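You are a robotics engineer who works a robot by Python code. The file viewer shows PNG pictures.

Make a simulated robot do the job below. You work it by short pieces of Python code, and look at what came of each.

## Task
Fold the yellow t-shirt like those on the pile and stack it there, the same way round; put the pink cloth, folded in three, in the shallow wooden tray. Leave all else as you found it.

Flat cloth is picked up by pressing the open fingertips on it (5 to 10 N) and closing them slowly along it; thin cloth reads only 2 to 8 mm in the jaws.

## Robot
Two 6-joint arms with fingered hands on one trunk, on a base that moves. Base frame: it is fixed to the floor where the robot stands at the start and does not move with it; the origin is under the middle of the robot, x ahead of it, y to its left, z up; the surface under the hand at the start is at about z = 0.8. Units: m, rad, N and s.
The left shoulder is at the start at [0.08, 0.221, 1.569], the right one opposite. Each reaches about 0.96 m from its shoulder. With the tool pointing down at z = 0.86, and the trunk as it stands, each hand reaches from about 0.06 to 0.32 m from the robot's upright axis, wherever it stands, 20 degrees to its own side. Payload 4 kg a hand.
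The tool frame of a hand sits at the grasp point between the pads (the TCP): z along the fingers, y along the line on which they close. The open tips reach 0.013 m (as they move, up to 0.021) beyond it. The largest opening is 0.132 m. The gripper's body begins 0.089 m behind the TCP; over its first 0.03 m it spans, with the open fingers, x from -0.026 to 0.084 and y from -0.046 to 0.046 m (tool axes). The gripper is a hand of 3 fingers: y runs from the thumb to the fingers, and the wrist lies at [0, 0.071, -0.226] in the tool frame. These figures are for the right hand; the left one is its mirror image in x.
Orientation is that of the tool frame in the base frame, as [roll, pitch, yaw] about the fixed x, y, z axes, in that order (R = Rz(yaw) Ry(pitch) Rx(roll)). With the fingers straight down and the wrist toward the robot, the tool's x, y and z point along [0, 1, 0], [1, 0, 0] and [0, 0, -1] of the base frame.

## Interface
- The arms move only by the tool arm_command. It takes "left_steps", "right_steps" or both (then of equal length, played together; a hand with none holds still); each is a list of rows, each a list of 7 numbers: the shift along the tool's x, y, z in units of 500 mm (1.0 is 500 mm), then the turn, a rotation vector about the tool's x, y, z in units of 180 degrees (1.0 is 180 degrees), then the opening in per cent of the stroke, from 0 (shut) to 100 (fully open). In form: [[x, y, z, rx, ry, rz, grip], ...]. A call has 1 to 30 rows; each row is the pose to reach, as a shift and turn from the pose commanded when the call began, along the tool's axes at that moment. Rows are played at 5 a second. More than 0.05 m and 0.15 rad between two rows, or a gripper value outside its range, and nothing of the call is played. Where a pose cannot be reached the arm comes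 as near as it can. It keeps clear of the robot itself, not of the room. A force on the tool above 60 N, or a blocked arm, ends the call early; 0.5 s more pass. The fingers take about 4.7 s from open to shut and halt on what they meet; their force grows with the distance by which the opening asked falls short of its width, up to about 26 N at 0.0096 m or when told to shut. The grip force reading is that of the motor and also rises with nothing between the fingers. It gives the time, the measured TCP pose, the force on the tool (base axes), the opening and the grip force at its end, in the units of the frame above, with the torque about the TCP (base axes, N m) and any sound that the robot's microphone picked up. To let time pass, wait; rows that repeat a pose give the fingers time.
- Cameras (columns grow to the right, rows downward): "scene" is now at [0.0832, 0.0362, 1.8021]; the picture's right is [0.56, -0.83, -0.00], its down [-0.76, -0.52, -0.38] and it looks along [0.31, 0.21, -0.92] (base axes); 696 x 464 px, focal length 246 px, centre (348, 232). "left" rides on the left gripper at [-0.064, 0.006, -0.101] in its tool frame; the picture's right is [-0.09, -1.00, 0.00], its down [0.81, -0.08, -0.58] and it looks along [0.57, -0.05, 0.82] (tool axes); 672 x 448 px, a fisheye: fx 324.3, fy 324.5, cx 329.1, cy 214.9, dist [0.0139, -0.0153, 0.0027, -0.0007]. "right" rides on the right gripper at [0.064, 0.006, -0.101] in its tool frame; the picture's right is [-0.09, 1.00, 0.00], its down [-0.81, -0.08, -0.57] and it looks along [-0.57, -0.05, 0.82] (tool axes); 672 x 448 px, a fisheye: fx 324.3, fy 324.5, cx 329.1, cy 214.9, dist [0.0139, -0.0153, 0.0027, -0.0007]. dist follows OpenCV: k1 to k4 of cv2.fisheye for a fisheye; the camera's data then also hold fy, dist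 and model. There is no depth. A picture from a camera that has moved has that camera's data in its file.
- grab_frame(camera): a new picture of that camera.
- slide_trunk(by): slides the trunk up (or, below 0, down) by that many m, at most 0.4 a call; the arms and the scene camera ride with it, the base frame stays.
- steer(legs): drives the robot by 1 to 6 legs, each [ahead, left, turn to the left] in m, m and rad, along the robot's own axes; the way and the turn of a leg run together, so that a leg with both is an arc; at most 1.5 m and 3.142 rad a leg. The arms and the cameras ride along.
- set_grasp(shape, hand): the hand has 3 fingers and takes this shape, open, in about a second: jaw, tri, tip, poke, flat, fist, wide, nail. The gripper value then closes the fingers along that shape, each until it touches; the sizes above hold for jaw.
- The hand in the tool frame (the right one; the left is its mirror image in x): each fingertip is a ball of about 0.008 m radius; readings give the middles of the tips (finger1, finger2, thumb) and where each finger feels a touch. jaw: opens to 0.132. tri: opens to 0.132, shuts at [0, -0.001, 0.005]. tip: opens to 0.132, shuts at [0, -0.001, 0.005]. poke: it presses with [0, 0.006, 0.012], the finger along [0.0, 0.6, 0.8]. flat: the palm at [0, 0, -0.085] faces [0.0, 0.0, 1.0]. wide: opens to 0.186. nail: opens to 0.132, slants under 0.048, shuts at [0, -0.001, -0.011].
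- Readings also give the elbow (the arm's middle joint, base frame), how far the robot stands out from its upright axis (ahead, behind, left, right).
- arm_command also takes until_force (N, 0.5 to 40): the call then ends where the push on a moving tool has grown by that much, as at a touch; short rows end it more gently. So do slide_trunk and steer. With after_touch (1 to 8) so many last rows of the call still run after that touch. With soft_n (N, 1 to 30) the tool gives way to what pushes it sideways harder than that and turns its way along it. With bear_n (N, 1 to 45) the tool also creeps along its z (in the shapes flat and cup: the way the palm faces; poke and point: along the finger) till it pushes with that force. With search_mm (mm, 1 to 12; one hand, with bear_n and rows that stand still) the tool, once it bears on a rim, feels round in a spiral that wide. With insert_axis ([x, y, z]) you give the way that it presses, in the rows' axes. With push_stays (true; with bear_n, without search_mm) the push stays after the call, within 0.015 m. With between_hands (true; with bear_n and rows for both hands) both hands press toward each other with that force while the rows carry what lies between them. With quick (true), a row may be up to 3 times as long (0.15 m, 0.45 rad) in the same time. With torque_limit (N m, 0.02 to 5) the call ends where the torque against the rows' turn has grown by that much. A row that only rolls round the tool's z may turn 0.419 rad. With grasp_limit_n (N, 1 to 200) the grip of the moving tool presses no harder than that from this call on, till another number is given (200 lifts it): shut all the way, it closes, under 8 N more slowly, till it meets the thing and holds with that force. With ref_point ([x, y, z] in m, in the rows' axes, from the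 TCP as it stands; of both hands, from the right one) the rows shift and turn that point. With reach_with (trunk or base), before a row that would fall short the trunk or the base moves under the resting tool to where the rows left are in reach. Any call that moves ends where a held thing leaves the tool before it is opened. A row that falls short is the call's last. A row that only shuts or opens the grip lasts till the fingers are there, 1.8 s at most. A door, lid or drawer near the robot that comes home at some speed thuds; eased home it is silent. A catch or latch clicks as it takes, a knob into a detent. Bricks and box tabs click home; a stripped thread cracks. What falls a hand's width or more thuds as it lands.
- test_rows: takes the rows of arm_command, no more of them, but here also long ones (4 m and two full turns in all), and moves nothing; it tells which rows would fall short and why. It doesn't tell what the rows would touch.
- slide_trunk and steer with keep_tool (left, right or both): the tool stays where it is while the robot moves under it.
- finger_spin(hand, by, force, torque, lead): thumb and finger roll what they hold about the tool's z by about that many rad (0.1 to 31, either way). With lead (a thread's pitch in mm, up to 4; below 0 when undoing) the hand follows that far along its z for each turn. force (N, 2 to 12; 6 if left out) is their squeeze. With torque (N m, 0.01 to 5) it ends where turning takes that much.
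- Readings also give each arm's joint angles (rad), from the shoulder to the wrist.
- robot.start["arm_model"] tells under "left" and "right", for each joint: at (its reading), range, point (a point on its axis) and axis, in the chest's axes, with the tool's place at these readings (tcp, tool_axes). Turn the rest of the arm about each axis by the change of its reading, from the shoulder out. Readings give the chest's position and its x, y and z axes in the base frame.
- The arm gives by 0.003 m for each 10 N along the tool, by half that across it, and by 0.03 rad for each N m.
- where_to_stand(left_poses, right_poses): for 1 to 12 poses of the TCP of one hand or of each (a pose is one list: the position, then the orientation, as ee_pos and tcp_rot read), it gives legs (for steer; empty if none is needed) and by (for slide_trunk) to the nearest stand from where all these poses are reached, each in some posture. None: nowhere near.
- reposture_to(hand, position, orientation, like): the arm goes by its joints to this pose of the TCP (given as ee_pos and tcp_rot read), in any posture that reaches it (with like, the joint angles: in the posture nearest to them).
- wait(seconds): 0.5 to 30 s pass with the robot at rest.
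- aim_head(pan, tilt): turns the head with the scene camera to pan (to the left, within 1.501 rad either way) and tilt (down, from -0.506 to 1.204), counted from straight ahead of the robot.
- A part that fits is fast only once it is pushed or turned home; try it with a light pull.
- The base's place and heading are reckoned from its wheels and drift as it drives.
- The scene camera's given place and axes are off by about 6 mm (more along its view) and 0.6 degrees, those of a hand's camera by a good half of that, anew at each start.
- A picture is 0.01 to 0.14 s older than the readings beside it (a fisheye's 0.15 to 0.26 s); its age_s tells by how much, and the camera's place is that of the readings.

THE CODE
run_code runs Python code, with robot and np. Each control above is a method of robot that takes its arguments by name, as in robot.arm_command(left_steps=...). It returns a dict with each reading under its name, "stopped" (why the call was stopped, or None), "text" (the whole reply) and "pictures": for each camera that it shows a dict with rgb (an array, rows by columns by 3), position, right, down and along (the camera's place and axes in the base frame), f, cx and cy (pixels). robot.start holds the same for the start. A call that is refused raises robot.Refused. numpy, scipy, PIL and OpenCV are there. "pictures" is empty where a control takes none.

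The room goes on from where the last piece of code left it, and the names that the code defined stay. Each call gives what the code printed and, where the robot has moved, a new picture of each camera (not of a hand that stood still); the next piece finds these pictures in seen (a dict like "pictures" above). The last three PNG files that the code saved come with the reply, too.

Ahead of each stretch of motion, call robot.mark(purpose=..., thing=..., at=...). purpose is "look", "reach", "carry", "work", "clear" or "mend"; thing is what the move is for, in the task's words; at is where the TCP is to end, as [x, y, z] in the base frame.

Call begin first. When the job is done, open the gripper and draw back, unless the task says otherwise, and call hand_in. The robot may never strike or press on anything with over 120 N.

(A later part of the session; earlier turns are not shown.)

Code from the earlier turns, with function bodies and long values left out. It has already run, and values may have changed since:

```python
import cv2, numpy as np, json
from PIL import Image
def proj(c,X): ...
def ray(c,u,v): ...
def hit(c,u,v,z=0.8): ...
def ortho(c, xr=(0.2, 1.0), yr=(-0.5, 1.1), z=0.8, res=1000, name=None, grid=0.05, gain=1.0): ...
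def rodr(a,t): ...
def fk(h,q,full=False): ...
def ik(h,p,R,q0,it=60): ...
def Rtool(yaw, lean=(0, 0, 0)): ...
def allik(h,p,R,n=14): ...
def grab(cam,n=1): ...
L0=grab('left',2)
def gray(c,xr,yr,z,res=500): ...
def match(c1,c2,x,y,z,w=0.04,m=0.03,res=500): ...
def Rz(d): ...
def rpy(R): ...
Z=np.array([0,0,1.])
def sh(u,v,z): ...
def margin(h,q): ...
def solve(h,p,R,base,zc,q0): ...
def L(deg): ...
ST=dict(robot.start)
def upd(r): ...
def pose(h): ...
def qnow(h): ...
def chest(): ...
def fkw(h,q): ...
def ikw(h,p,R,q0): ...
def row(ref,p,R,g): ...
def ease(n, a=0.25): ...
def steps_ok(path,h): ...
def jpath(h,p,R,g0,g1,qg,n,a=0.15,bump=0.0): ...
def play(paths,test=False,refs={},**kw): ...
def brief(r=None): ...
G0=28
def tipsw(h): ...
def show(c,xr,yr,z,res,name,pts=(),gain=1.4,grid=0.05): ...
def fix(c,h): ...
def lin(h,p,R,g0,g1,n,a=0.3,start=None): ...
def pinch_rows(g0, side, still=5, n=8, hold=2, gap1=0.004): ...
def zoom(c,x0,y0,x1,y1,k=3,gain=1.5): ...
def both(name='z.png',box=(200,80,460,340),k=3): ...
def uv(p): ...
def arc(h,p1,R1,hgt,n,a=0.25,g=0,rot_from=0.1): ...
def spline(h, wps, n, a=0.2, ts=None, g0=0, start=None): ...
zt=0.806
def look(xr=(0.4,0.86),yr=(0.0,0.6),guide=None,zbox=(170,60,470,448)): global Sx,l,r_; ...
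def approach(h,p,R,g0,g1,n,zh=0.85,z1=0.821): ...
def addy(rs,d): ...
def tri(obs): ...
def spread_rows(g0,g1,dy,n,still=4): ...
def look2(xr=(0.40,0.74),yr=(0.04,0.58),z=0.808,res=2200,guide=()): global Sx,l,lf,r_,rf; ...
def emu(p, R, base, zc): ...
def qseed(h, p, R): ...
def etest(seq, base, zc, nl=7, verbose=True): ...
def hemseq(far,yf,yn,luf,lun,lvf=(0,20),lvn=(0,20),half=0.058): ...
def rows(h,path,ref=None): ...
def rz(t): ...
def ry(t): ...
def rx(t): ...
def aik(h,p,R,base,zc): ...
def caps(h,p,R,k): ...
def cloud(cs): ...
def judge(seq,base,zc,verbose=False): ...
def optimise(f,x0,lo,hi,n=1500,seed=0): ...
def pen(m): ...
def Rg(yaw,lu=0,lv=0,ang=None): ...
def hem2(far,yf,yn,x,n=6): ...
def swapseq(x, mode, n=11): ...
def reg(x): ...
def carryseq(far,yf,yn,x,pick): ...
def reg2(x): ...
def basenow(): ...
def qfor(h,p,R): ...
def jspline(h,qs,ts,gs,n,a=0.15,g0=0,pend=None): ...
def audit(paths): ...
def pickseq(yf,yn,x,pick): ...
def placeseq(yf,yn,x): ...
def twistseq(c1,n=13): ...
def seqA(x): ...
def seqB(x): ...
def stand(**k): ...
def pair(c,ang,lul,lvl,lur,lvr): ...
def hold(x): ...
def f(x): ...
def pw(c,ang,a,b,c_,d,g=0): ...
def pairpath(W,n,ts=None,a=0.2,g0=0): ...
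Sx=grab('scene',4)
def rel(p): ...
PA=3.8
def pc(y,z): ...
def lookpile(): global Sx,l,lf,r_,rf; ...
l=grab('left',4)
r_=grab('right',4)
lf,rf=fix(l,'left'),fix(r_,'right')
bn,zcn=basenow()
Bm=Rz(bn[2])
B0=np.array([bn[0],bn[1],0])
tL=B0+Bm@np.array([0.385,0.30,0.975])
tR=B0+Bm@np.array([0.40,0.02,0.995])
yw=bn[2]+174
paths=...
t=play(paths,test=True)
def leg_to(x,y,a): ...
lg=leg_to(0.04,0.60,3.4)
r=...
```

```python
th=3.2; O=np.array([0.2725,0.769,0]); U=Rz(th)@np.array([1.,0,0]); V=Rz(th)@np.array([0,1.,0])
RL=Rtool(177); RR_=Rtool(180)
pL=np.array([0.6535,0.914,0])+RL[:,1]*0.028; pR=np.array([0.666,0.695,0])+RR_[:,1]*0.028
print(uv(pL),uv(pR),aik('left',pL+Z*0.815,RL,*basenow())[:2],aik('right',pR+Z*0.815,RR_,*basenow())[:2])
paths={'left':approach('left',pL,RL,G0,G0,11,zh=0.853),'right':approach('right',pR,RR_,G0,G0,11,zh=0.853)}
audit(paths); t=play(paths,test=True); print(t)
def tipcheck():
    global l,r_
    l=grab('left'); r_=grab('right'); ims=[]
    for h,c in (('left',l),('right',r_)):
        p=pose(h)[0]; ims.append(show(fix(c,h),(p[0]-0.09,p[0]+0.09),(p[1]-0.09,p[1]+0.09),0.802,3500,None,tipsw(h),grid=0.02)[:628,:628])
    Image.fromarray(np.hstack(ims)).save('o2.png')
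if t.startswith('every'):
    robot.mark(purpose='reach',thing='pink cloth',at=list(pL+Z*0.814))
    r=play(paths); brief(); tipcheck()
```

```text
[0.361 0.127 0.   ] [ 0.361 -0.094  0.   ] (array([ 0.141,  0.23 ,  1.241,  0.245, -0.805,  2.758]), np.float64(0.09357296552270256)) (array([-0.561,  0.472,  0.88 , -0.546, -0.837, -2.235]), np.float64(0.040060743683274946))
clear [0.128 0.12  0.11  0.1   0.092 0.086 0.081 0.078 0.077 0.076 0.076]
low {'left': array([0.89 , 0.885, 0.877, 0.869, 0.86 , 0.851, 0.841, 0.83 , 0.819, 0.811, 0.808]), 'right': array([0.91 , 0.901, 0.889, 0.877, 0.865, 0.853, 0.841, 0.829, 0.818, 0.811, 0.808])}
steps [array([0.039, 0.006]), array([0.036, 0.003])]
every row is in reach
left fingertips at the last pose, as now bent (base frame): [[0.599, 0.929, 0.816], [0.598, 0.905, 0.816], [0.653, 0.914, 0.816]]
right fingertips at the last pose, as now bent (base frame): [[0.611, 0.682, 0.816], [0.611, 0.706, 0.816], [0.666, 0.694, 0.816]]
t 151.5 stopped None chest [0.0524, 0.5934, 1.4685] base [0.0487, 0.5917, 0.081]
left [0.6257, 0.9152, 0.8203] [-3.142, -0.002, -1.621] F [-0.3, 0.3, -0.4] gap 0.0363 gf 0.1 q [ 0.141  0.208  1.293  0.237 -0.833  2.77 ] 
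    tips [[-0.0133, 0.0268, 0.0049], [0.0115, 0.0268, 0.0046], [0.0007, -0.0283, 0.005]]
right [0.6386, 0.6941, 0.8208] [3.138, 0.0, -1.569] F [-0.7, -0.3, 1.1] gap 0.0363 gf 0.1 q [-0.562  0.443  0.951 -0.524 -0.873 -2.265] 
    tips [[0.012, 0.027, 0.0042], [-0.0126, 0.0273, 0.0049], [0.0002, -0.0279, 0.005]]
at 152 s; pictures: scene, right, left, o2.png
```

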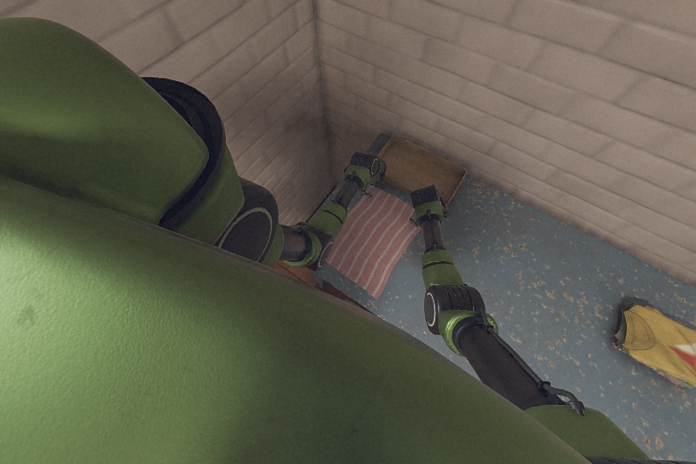

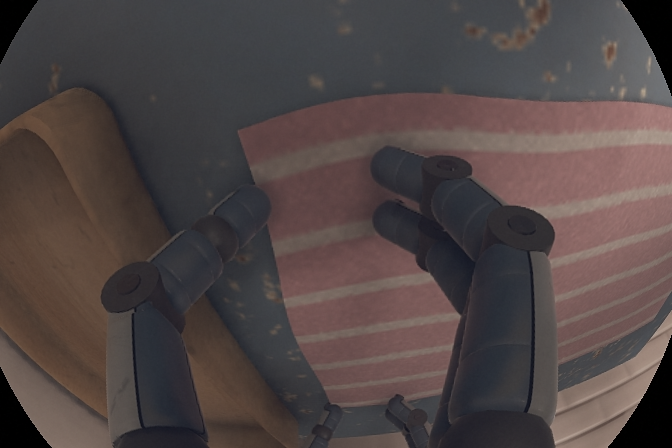

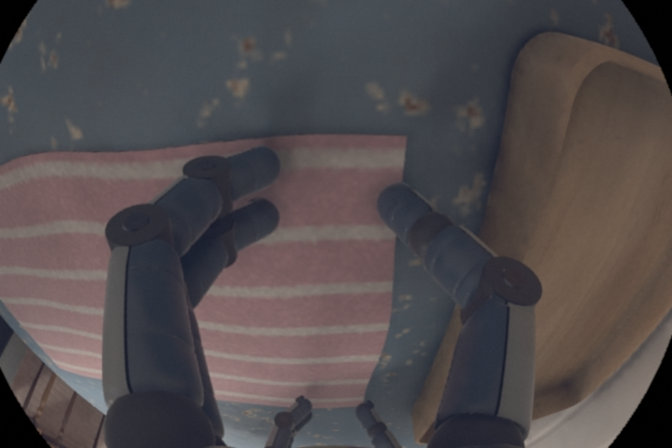

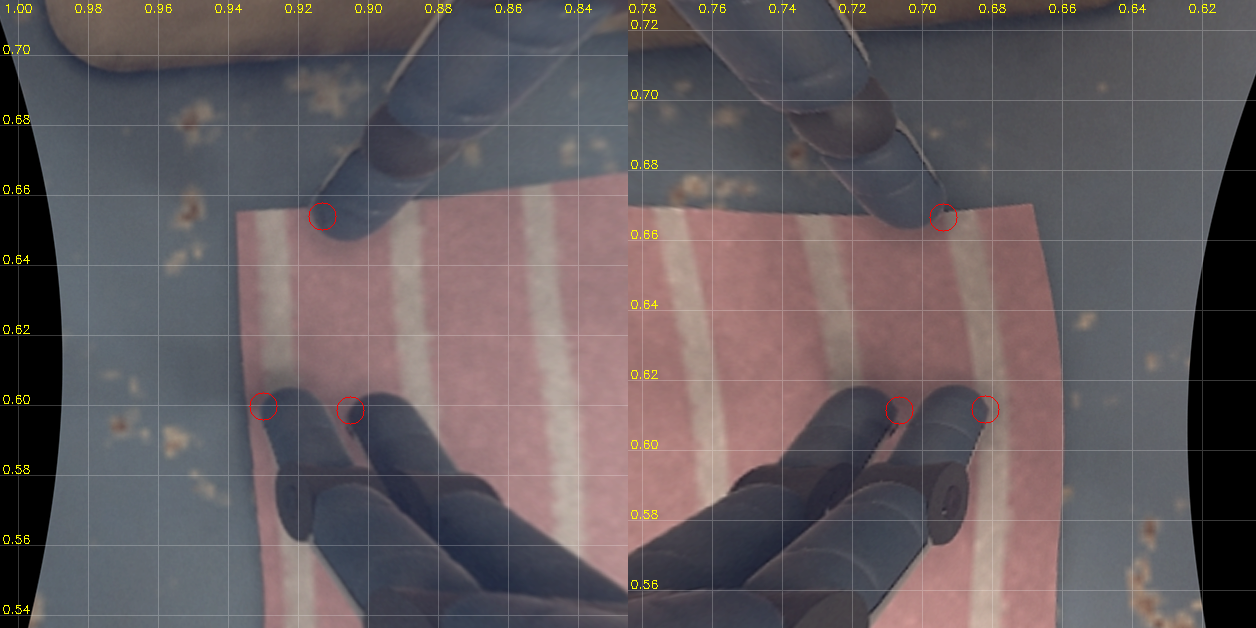

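```python
r=upd(robot.arm_command(left_steps=addy(pinch_rows(G0,1,still=4),0.001),right_steps=addy(pinch_rows(G0,1,still=4),0.002),bear_n=7)); brief(); both();
print(uv(pose('left')[0]),uv(pose('right')[0]))
```

```text
t 154.8 stopped None chest [0.051, 0.5927, 1.4686] base [0.0487, 0.5917, 0.081]
left [0.6095, 0.9159, 0.8128] [-3.136, 0.0, -1.621] F [1.4, -0.7, 6.6] gap 0.0082 gf 25.7 q [ 0.152  0.166  1.323  0.25  -0.819  2.751] 
    tips [[-0.012, 0.0058, 0.0021], [0.0119, 0.0067, 0.0029], [-0.0003, -0.0038, -0.001]]
right [0.6207, 0.6947, 0.8124] [3.142, 0.002, -1.569] F [0.5, 0.9, 5.5] gap 0.0117 gf 26.1 q [-0.585  0.401  0.986 -0.539 -0.876 -2.238] 
    tips [[0.0127, 0.0083, 0.0026], [-0.0119, 0.0082, 0.0022], [-0.0002, -0.0037, -0.0019]]
[0.345 0.128 0.813] [ 0.344 -0.094  0.812]
at 155 s; pictures: scene, right, left, z.png
```

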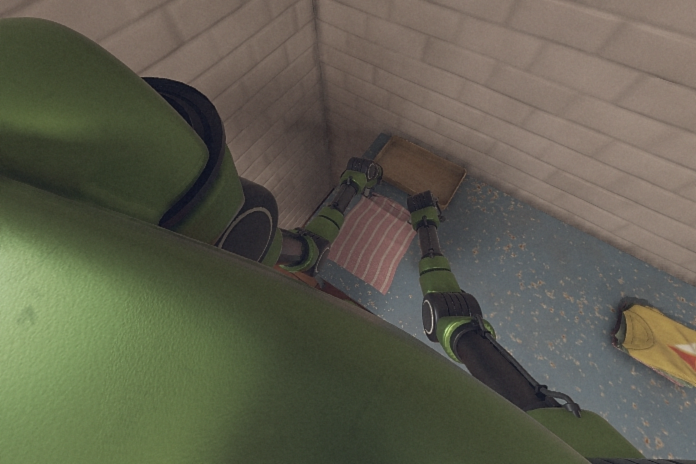

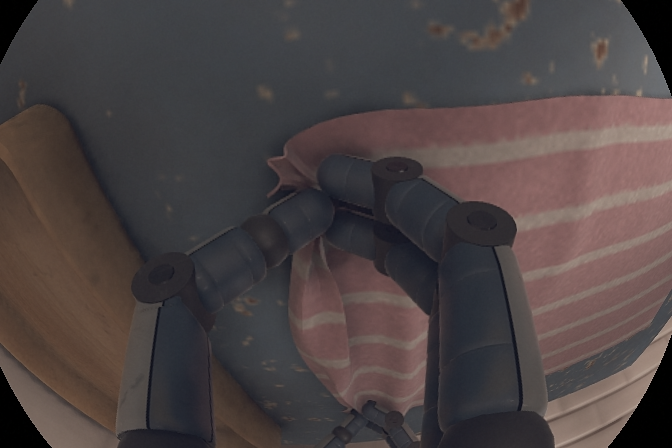

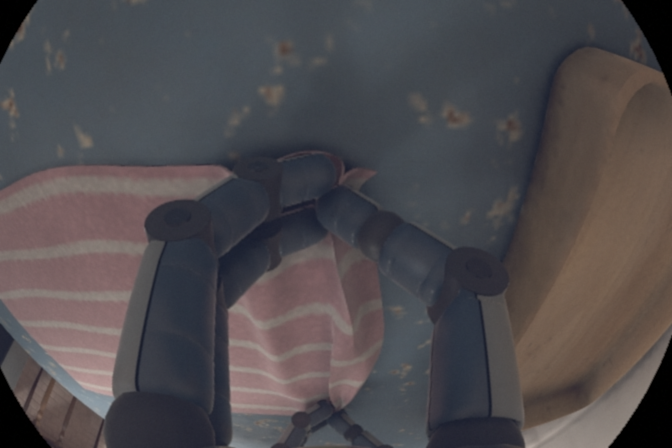

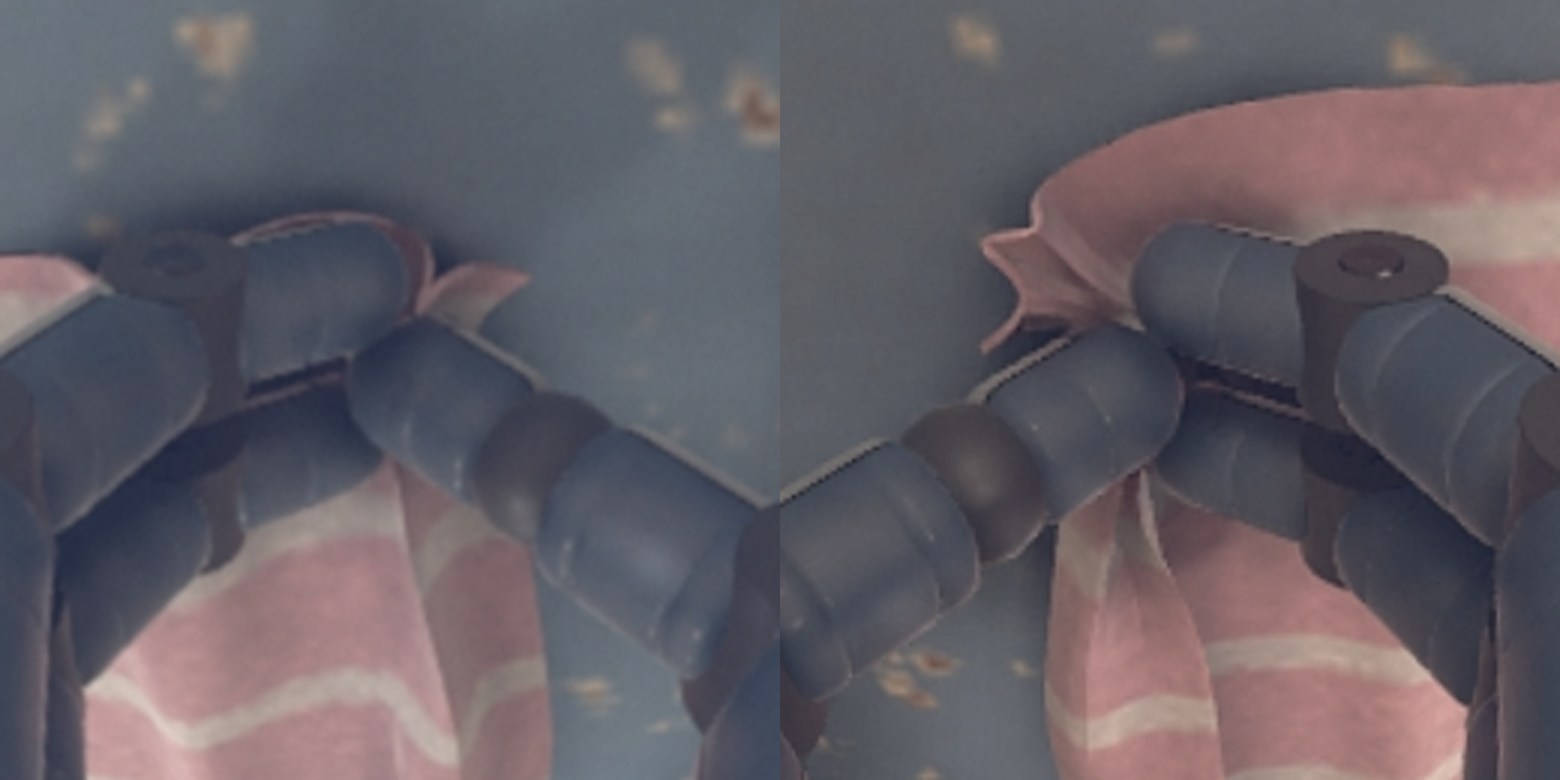

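```python
import inspect
print(brief())
```

```text
t 154.8 stopped None chest [0.051, 0.5927, 1.4686] base [0.0487, 0.5917, 0.081]
left [0.6095, 0.9159, 0.8128] [-3.136, 0.0, -1.621] F [1.4, -0.7, 6.6] gap 0.0082 gf 25.7 q [ 0.152  0.166  1.323  0.25  -0.819  2.751] 
    tips [[-0.012, 0.0058, 0.0021], [0.0119, 0.0067, 0.0029], [-0.0003, -0.0038, -0.001]]
right [0.6207, 0.6947, 0.8124] [3.142, 0.002, -1.569] F [0.5, 0.9, 5.5] gap 0.0117 gf 26.1 q [-0.585  0.401  0.986 -0.539 -0.876 -2.238] 
    tips [[0.0127, 0.0083, 0.0026], [-0.0119, 0.0082, 0.0022], [-0.0002, -0.0037, -0.0019]]
None
at 155 s; pictures: none, as the robot has not moved
```

```python
look2(xr=(0.22,0.76),yr=(0.56,1.02),z=0.803,res=1600)
Image.fromarray(Sx['rgb']).resize((1392,928)).save('o1.png')
print(uv(pose('left')[0]),uv(pose('right')[0]))
```

```text
[0.345 0.128 0.813] [ 0.344 -0.094  0.812]
at 155 s; pictures: o2.png, z.png, o1.png
```

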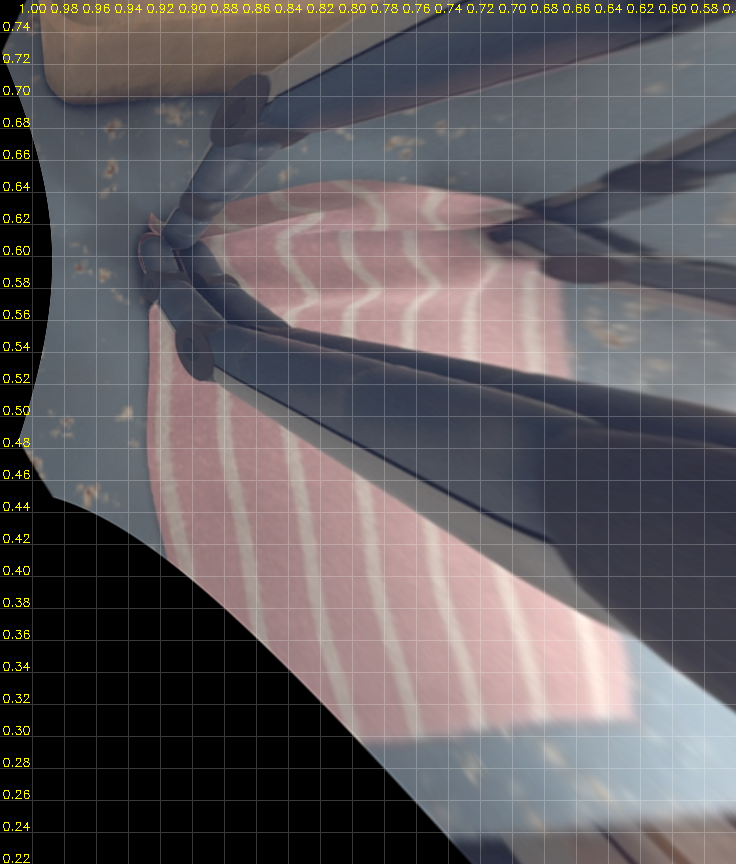

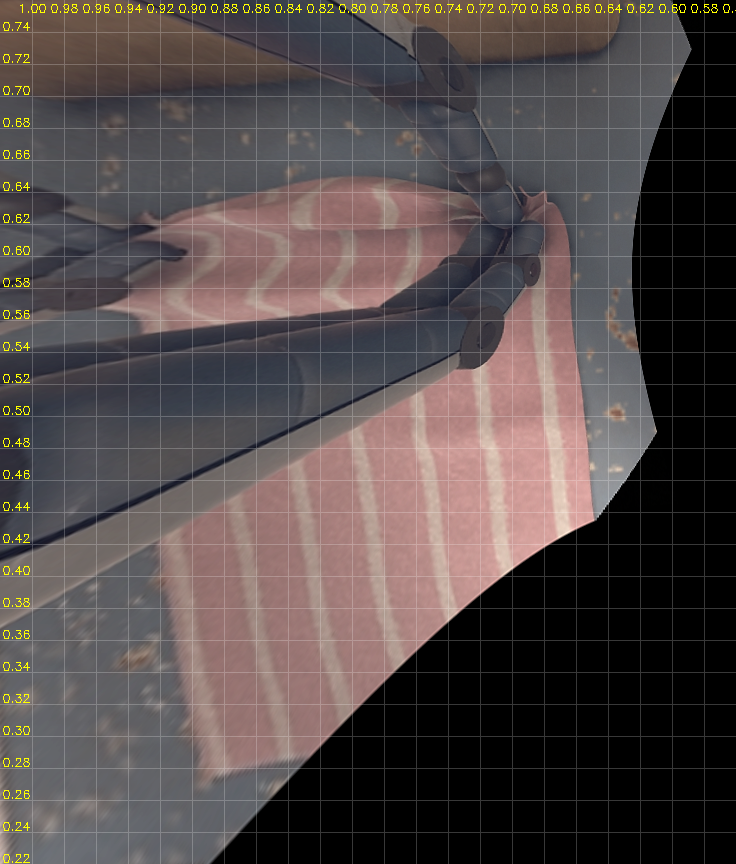

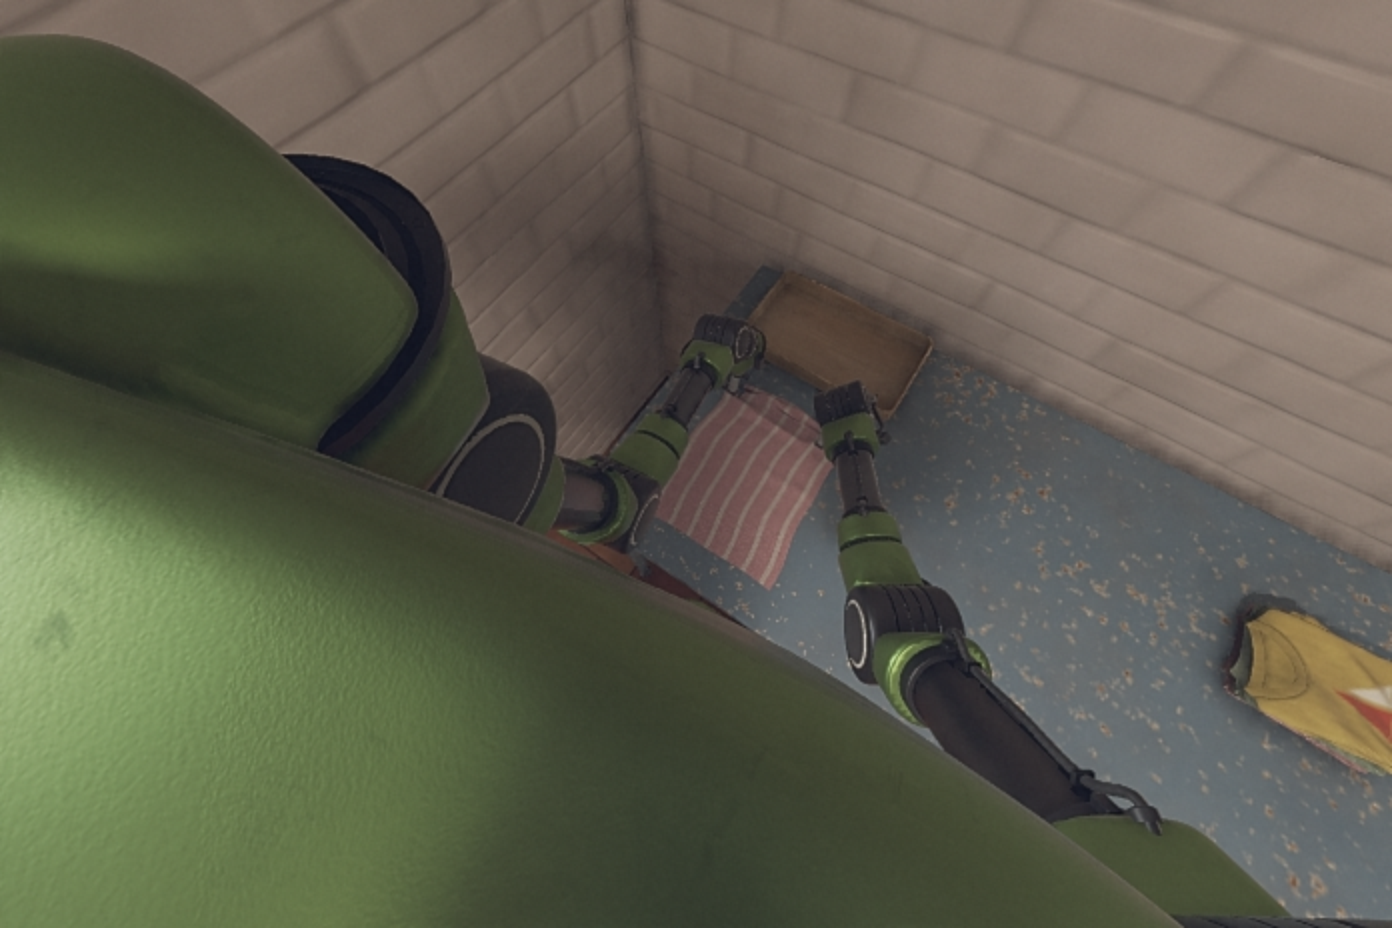

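```python
H=0.264; vs={'left':0.128,'right':-0.094}; yw={'left':177,'right':180}
arc=[(0.078,0.045,-3),(0.045,0.083,-9),(0,0.095,-15),(-0.045,0.08,-21),(-0.078,0.05,-25)]
P={h:spline(h,[(sh(H+du,vs[h],zt+dz),Rtool(yw[h],L(le)),0) for du,dz,le in arc],14) for h in vs}
audit(P); print(play(P,test=True))
```

```text
clear [0.078 0.077 0.077 0.077 0.077 0.078 0.079 0.081 0.084 0.088 0.094 0.099 0.1   0.101]
low {'left': array([0.803, 0.811, 0.826, 0.844, 0.862, 0.876, 0.884, 0.886, 0.882, 0.874, 0.862, 0.85 , 0.842, 0.84 ]), 'right': array([0.802, 0.811, 0.826, 0.844, 0.862, 0.876, 0.884, 0.886, 0.882, 0.874, 0.862, 0.85 , 0.842, 0.84 ])}
steps [array([0.023, 0.047]), array([0.023, 0.047])]
left hand would fall short: row 12, 13, 14 (row 12: the arm would meet the robot's body; short by 0.02 m and 0.035 rad; the last pose is in reach with the trunk moved by 0.1 m; with reach_with the robot looks for a place from which the rows are in reach)
left fingertips at the last pose, as now bent (base frame): [[0.445, 0.92, 0.849], [0.444, 0.896, 0.847], [0.453, 0.907, 0.856]]
right fingertips at the last pose, as now bent (base frame): [[0.456, 0.674, 0.846], [0.456, 0.698, 0.847], [0.465, 0.686, 0.856]]
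at 155 s; pictures: scene
```

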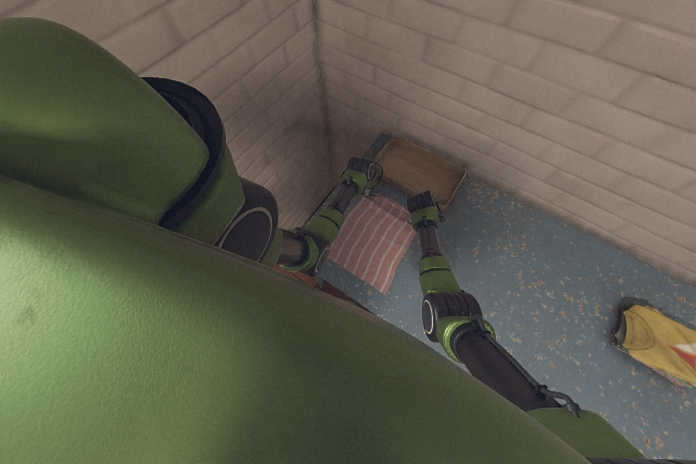

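```python
b,zc=basenow(); print(b,zc)
for le in (-25,-20,-15,-10,-5,0):
  for ylw in (177,165):
    yw2={'left':ylw,'right':180}
    arc=[(0.078,0.045,le*0.12),(0.045,0.083,le*0.36),(0,0.095,le*0.6),(-0.045,0.08,le*0.84),(-0.078,0.05,le),(-0.10,0.02,le),(-0.15,0.013,le*0.3)]
    P={h:spline(h,[(sh(H+du,vs[h],zt+dz),Rtool(yw2[h],L(l_)),0) for du,dz,l_ in arc],21,a=0) for h in vs}
    print(le,ylw,[x[:170] for x in play(P,test=True).split('\n') if 'fingertips' not in x])
seq=[{h:P[h][i][:2] for h in P} for i in range(0,21,4)]
judge(seq,b,zc,True);
```

```text
(0.0487, 0.5917, np.float64(4.640958140559668)) 1.4686
-25 177 ["left hand would fall short: row 13, 14, 15, 16, 17, 18, 19, 20, 21 (row 13: the arm would meet the robot's body; short by 0.005 m and 0.0 rad; the last pose is in reach w"]
-25 165 ["left hand would fall short: row 14, 15, 16, 17, 18, 19, 20, 21 (row 14: the arm would meet the robot's body; short by 0.007 m and 0.017 rad; the last pose is in reach wit"]
-20 177 ["left hand would fall short: row 14, 15, 16, 17, 18, 19, 20, 21 (row 14: the arm would meet the robot's body; short by 0.006 m and 0.0 rad; the last pose is in reach with "]
-20 165 ["left hand would fall short: row 15, 16, 17, 18, 19, 20, 21 (row 15: the arm would meet the robot's body; short by 0.004 m and 0.0 rad; the last pose is in reach with the "]
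-15 177 ["left hand would fall short: row 16, 17, 18, 19, 20, 21 (row 16: the arm would meet the robot's body; short by 0.011 m and 0.0 rad; the last pose is in reach with the trun"]
-15 165 ["left hand would fall short: row 18, 19, 20, 21 (row 18: the arm would meet the robot's body; short by 0.005 m and 0.0 rad; the last pose is in reach with the trunk moved "]
-10 177 ["left hand would fall short: row 19, 20, 21 (row 19: the arm would meet the robot's body; short by 0.013 m and 0.035 rad; the last pose is in reach with the trunk moved by"]
-10 165 ["left hand would fall short: row 21 (row 21: the arm would meet the robot's body; short by 0.021 m and 0.052 rad; the last pose is in reach with the trunk moved by 0.05 m;"]
-5 177 ["left hand would fall short: row 20, 21 (row 20: the arm would meet the robot's body; short by 0.005 m and 0.0 rad; the last pose is in reach with the trunk moved by 0.1 m"]
-5 165 ["left hand would fall short: row 21 (row 21: the arm would meet the robot's body; short by 0.008 m and 0.017 rad; the last pose is in reach with the trunk moved by 0.05 m;"]
0 177 ["left hand would fall short: row 21 (row 21: the arm would meet the robot's body; short by 0.014 m and 0.0 rad; the last pose is in reach with the trunk moved by 0.05 m; w"]
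0 165 ['every row is in reach']
clr 0.083 ('l', [0.16, 0.19, 1.33, 0.31, -0.87, 2.66], np.float64(0.11)) ('r', [-0.58, 0.41, 1.0, -0.53, -0.9, -2.26], np.float64(0.056))
clr 0.091 ('l', [0.19, 0.12, 1.56, 0.38, -1.09, 2.53], np.float64(0.159)) ('r', [-0.6, 0.32, 1.29, -0.48, -1.09, -2.35], np.float64(0.103))
clr 0.091 ('l', [0.23, -0.02, 1.8, 0.38, -1.19, 2.54], np.float64(0.216)) ('r', [-0.68, 0.19, 1.54, -0.49, -1.23, -2.33], np.float64(0.154))
clr 0.094 ('l', [0.27, -0.18, 1.89, 0.42, -1.14, 2.46], np.float64(0.238)) ('r', [-0.77, 0.08, 1.62, -0.54, -1.24, -2.23], np.float64(0.171))
clr 0.099 ('l', [0.31, -0.26, 1.83, 0.47, -1.03, 2.36], np.float64(0.223)) ('r', [-0.83, 0.02, 1.56, -0.59, -1.17, -2.11], np.float64(0.157))
clr 0.098 ('l', [0.39, -0.4, 1.89, 0.54, -1.01, 2.23], np.float64(0.239)) ('r', [-0.96, -0.07, 1.61, -0.63, -1.22, -1.97], np.float64(0.17))
at 155 s; pictures: scene
```

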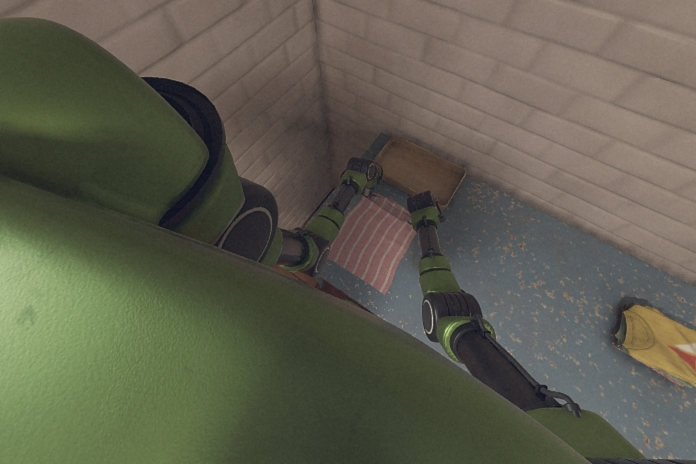

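```python
def S2(u,dz,le,vl=0.128,vr=-0.094,yl=177,yr=180): return {'left':(sh(u,vl,zt+dz),Rtool(yl,L(le))),'right':(sh(u,vr,zt+dz),Rtool(yr,L(le)))}
seq1=[S2(H+0.045,0.083,-9),S2(H,0.095,-15),S2(H-0.045,0.08,-21),S2(H-0.078,0.05,-25),S2(H-0.1,0.02,-25),S2(H-0.15,0.013,-8)]
seq2=[S2(0.05,0.04,0,0.11,-0.11),S2(0.02,0.007,0,0.11,-0.11),S2(0.06,0.06,5,0.11,-0.11),S2(0.134,0.1,15,0.11,-0.11),S2(0.21,0.05,25,0.11,-0.11),S2(0.235,0.02,25,0.11,-0.11),S2(0.285,0.013,8,0.11,-0.11)]
for bx,z_ in [(-0.05,1.4686),(-0.09,1.4686),(-0.13,1.4686),(0.0487,1.55),(0.0,1.52)]:
    bb=(bx,0.5917+(bx-0.0487)*0.081,4.64)
    m1=judge(seq1,bb,z_); m2=judge(seq2,bb,z_)
    print(bx,z_,'reach margins',(m1[:,[1,9]].min(1)*0.025).round(3),(m2[:,[1,9]].min(1)*0.025).round(3),'min',m1.min().round(2),m2.min().round(2))
    print('  ',[x[:150] for x in etest(seq1[2:]+seq2,bb,z_,verbose=False).split('\n')])
```

```text
-0.05 1.4686 reach margins [0.066 0.11  0.13  0.124 0.111 0.132] [0.184 0.17  0.188 0.151 0.04  0.005 0.015] min 1.6 0.21
   ['every row is in reach']
-0.09 1.4686 reach margins [0.037 0.083 0.107 0.104 0.093 0.113] [ 0.165  0.154  0.167  0.123  0.01  -0.025 -0.014] min 1.48 -0.98
   ['right hand would fall short: row 16, 17 (row 16: the arm is stretched; short by 0.024 m and 0.0 rad; the last pose is in reach with the trunk moved by']
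-0.13 1.4686 reach margins [0.007 0.055 0.082 0.082 0.073 0.091] [ 0.144  0.136  0.144  0.094 -0.021 -0.055 -0.044] min 0.28 -2.21
   ['left hand would fall short: row 16, 17 (row 16: the arm is stretched; short by 0.013 m and 0.0 rad; another posture of the arm reaches the last pose; ', 'right hand would fall short: row 15, 16, 17 (row 15: the arm is stretched; short by 0.014 m and 0.035 rad; the last pose is in reach with the trunk mo']
0.0487 1.55 reach margins [0.077 0.112 0.117 0.098 0.079 0.104] [0.153 0.13  0.166 0.156 0.056 0.02  0.026] min 1.57 0.8
   ["left hand would fall short: row 10, 11, 12, 13, 14 (row 10: the arm would meet the robot's body; short by 0.031 m and 0.192 rad; another posture of th"]
0.0 1.52 reach margins [0.068 0.107 0.119 0.106 0.09  0.113] [0.163 0.145 0.173 0.15  0.045 0.009 0.017] min 1.36 0.37
   ["left hand would fall short: row 11, 12, 13 (row 11: the arm would meet the robot's body; short by 0.04 m and 0.07 rad; another posture of the arm reac"]
at 155 s; pictures: scene
```

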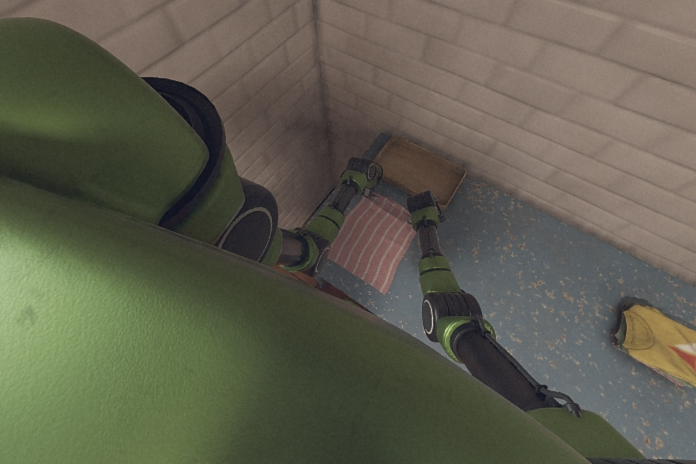

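```python
arc=[(0.076,0.042,-5),(0.05,0.083,-14)]
P={h:spline(h,[(sh(H+du,vs[h],zt+dz),Rtool(yw[h],L(le)),0) for du,dz,le in arc],8) for h in vs}
audit(P); t=play(P,test=True); print(t[:60])
assert t.startswith('every')
robot.mark(purpose='work',thing='pink cloth',at=sh(H-0.05,0.017,zt+0.083).round(3).tolist())
play(P); brief()
if ST['stopped'] is None if 'stopped' in ST else True:
    b=ST['robot x, y, heading']; d=-0.1*U
    lg=leg_to(b[0]+d[0],b[1]+d[1],np.degrees(b[2])); print(lg)
    upd(robot.steer(legs=[lg])); brief()
print(uv(pose('left')[0]),uv(pose('right')[0]))
look2(xr=(0.22,0.76),yr=(0.56,1.02),z=0.803,res=1600)
```

```text
clear [0.078 0.078 0.078 0.078 0.078 0.079 0.08  0.08 ]
low {'left': array([0.803, 0.812, 0.823, 0.834, 0.846, 0.859, 0.87 , 0.874]), 'right': array([0.803, 0.812, 0.823, 0.834, 0.846, 0.859, 0.87 , 0.874])}
steps [array([0.015, 0.049]), array([0.015, 0.049])]
every row is in reach
left fingertips at the last pose, as n
t 156.9 stopped None chest [0.0513, 0.5931, 1.4685] base [0.0487, 0.5917, 0.081]
left [0.578, 0.9145, 0.8856] [-2.908, 0.026, -1.624] F [-0.5, -0.3, 0.6] gap 0.0078 gf 25.7 q [ 0.194 -0.065  1.74   0.347 -0.796  2.674] 
    tips [[-0.0125, 0.0071, 0.0029], [0.0119, 0.0067, 0.0029], [0.0002, -0.0036, -0.0022]]
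right [0.5904, 0.6922, 0.8857] [-2.901, 0.01, -1.572] F [-0.4, 0.1, -0.2] gap 0.009 gf 25.7 q [-0.691  0.175  1.457 -0.731 -0.993 -2.157] 
    tips [[0.0127, 0.0083, 0.0026], [-0.0122, 0.0081, 0.003], [-0.0002, -0.0039, -0.0011]]
[-0.0999683768900285, 0.0025146812866075306, 0.0]
t 159.0 stopped None chest [-0.0467, 0.5885, 1.4685] base [-0.0561, 0.5874, 0.083]
left [0.4793, 0.9102, 0.8849] [-2.904, 0.022, -1.625] F [-1.1, 0.4, 0.3] gap 0.0078 gf 26.3 q [ 0.195 -0.066  1.74   0.356 -0.791  2.669] 
    tips [[-0.0125, 0.0071, 0.0029], [0.0119, 0.0067, 0.0029], [0.0002, -0.0036, -0.0022]]
right [0.4917, 0.6881, 0.8849] [-2.897, 0.008, -1.572] F [-1.9, -0.1, 0.5] gap 0.009 gf 25.3 q [-0.693  0.175  1.456 -0.738 -0.993 -2.152] 
    tips [[0.0127, 0.0083, 0.0026], [-0.0122, 0.0081, 0.003], [-0.0002, -0.0039, -0.0011]]
[0.214 0.129 0.885] [ 0.214 -0.093  0.885]
at 159 s; pictures: scene, right, left, o1.png, o2.png, z.png
```

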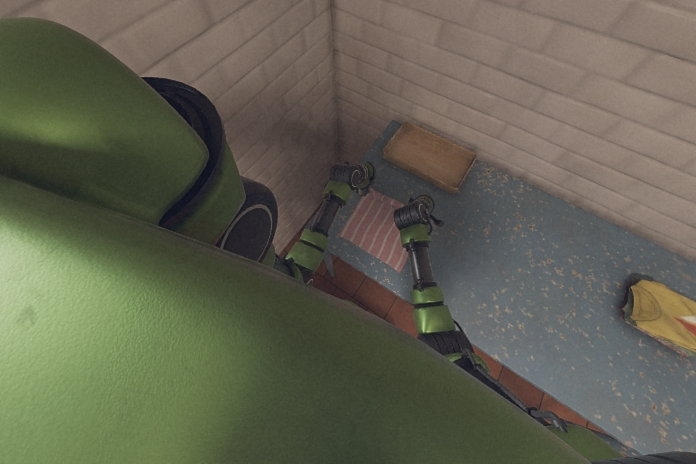

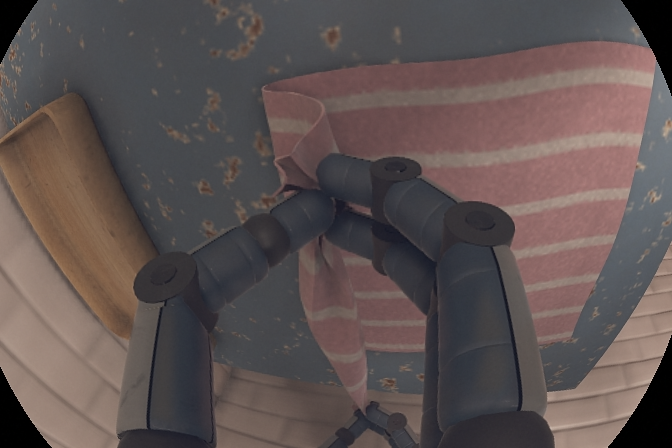

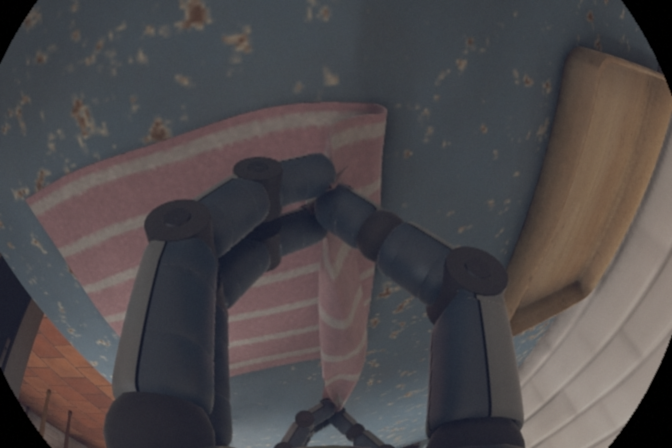

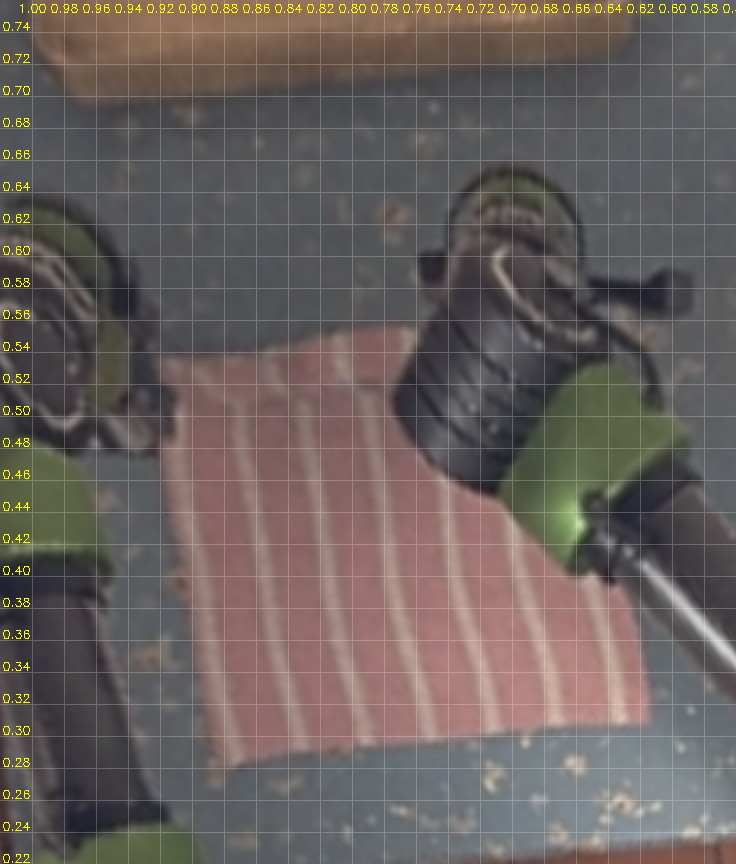

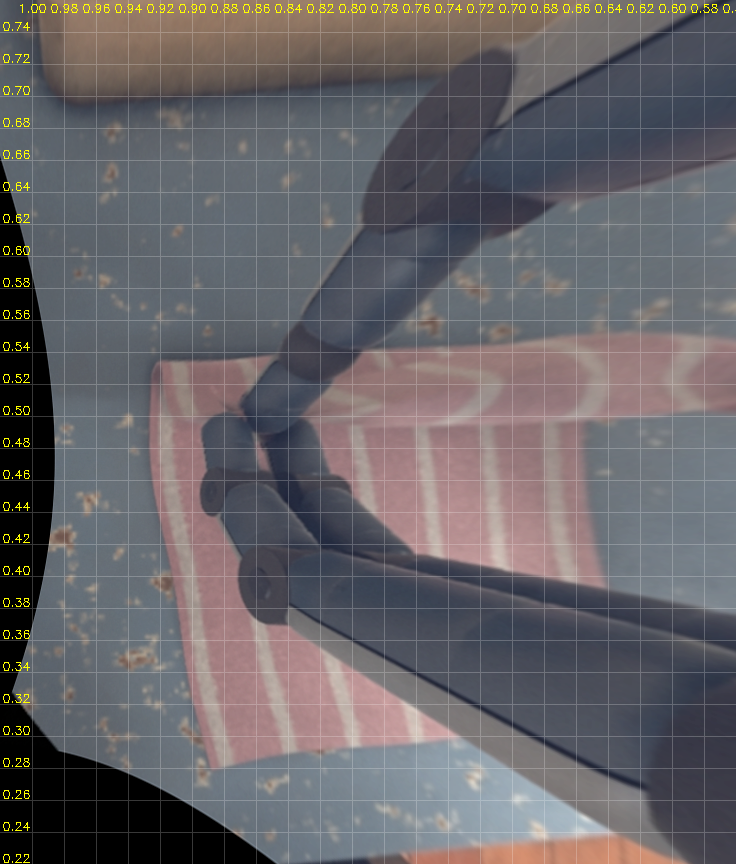

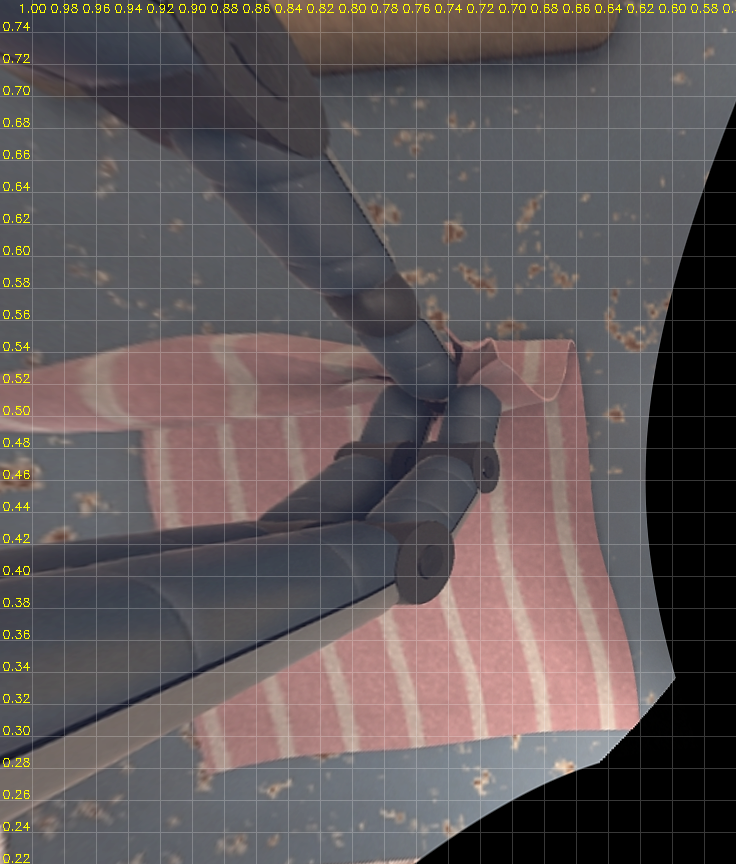

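```python
A={'left':[(0.455,0.903,0.862),(0.438,0.897,0.840)],'right':[(0.467,0.682,0.862),(0.451,0.676,0.840)]}
P={h:spline(h,[(np.array(p),Rtool(yw[h],L(le)),0) for p,le in zip(A[h],(-21,-25))],6) for h in A}
audit(P); t=play(P,test=True); print(t[:160])
assert t.startswith('every')
robot.mark(purpose='work',thing='pink cloth',at=[0.445,0.787,0.84])
play(P); brief()
look2(xr=(0.24,0.62),yr=(0.58,0.98),z=0.805,res=2000)
```

```text
clear [0.082 0.084 0.087 0.09  0.094 0.096]
low {'left': array([0.866, 0.856, 0.846, 0.837, 0.827, 0.824]), 'right': array([0.866, 0.856, 0.846, 0.837, 0.828, 0.824])}
steps [array([0.014, 0.053]), array([0.014, 0.051])]
every row is in reach
left fingertips at the last pose, as now bent (base frame): [[0.432, 0.909, 0.836], [0.431, 0.885, 0.835], [0.439, 0.896, 0.843]]
right fi
t 161.0 stopped None chest [-0.0497, 0.588, 1.4685] base [-0.0562, 0.5874, 0.083]
left [0.4364, 0.8972, 0.8407] [-2.708, 0.043, -1.612] F [-1.0, 0.7, 1.5] gap 0.0078 gf 25.4 q [ 0.218 -0.251  1.698  0.738 -0.44   2.265] 
    tips [[-0.0125, 0.0071, 0.0029], [0.0119, 0.0067, 0.0029], [0.0002, -0.0036, -0.0022]]
right [0.4497, 0.6761, 0.8407] [-2.703, 0.024, -1.563] F [-1.4, -0.3, 0.3] gap 0.0082 gf 25.8 q [-0.805  0.028  1.421 -1.108 -0.885 -1.751] 
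    tips [[0.0127, 0.0083, 0.0026], [-0.0122, 0.0081, 0.003], [0.0002, -0.0034, -0.0012]]
at 161 s; pictures: scene, right, left, o1.png, o2.png, z.png
```

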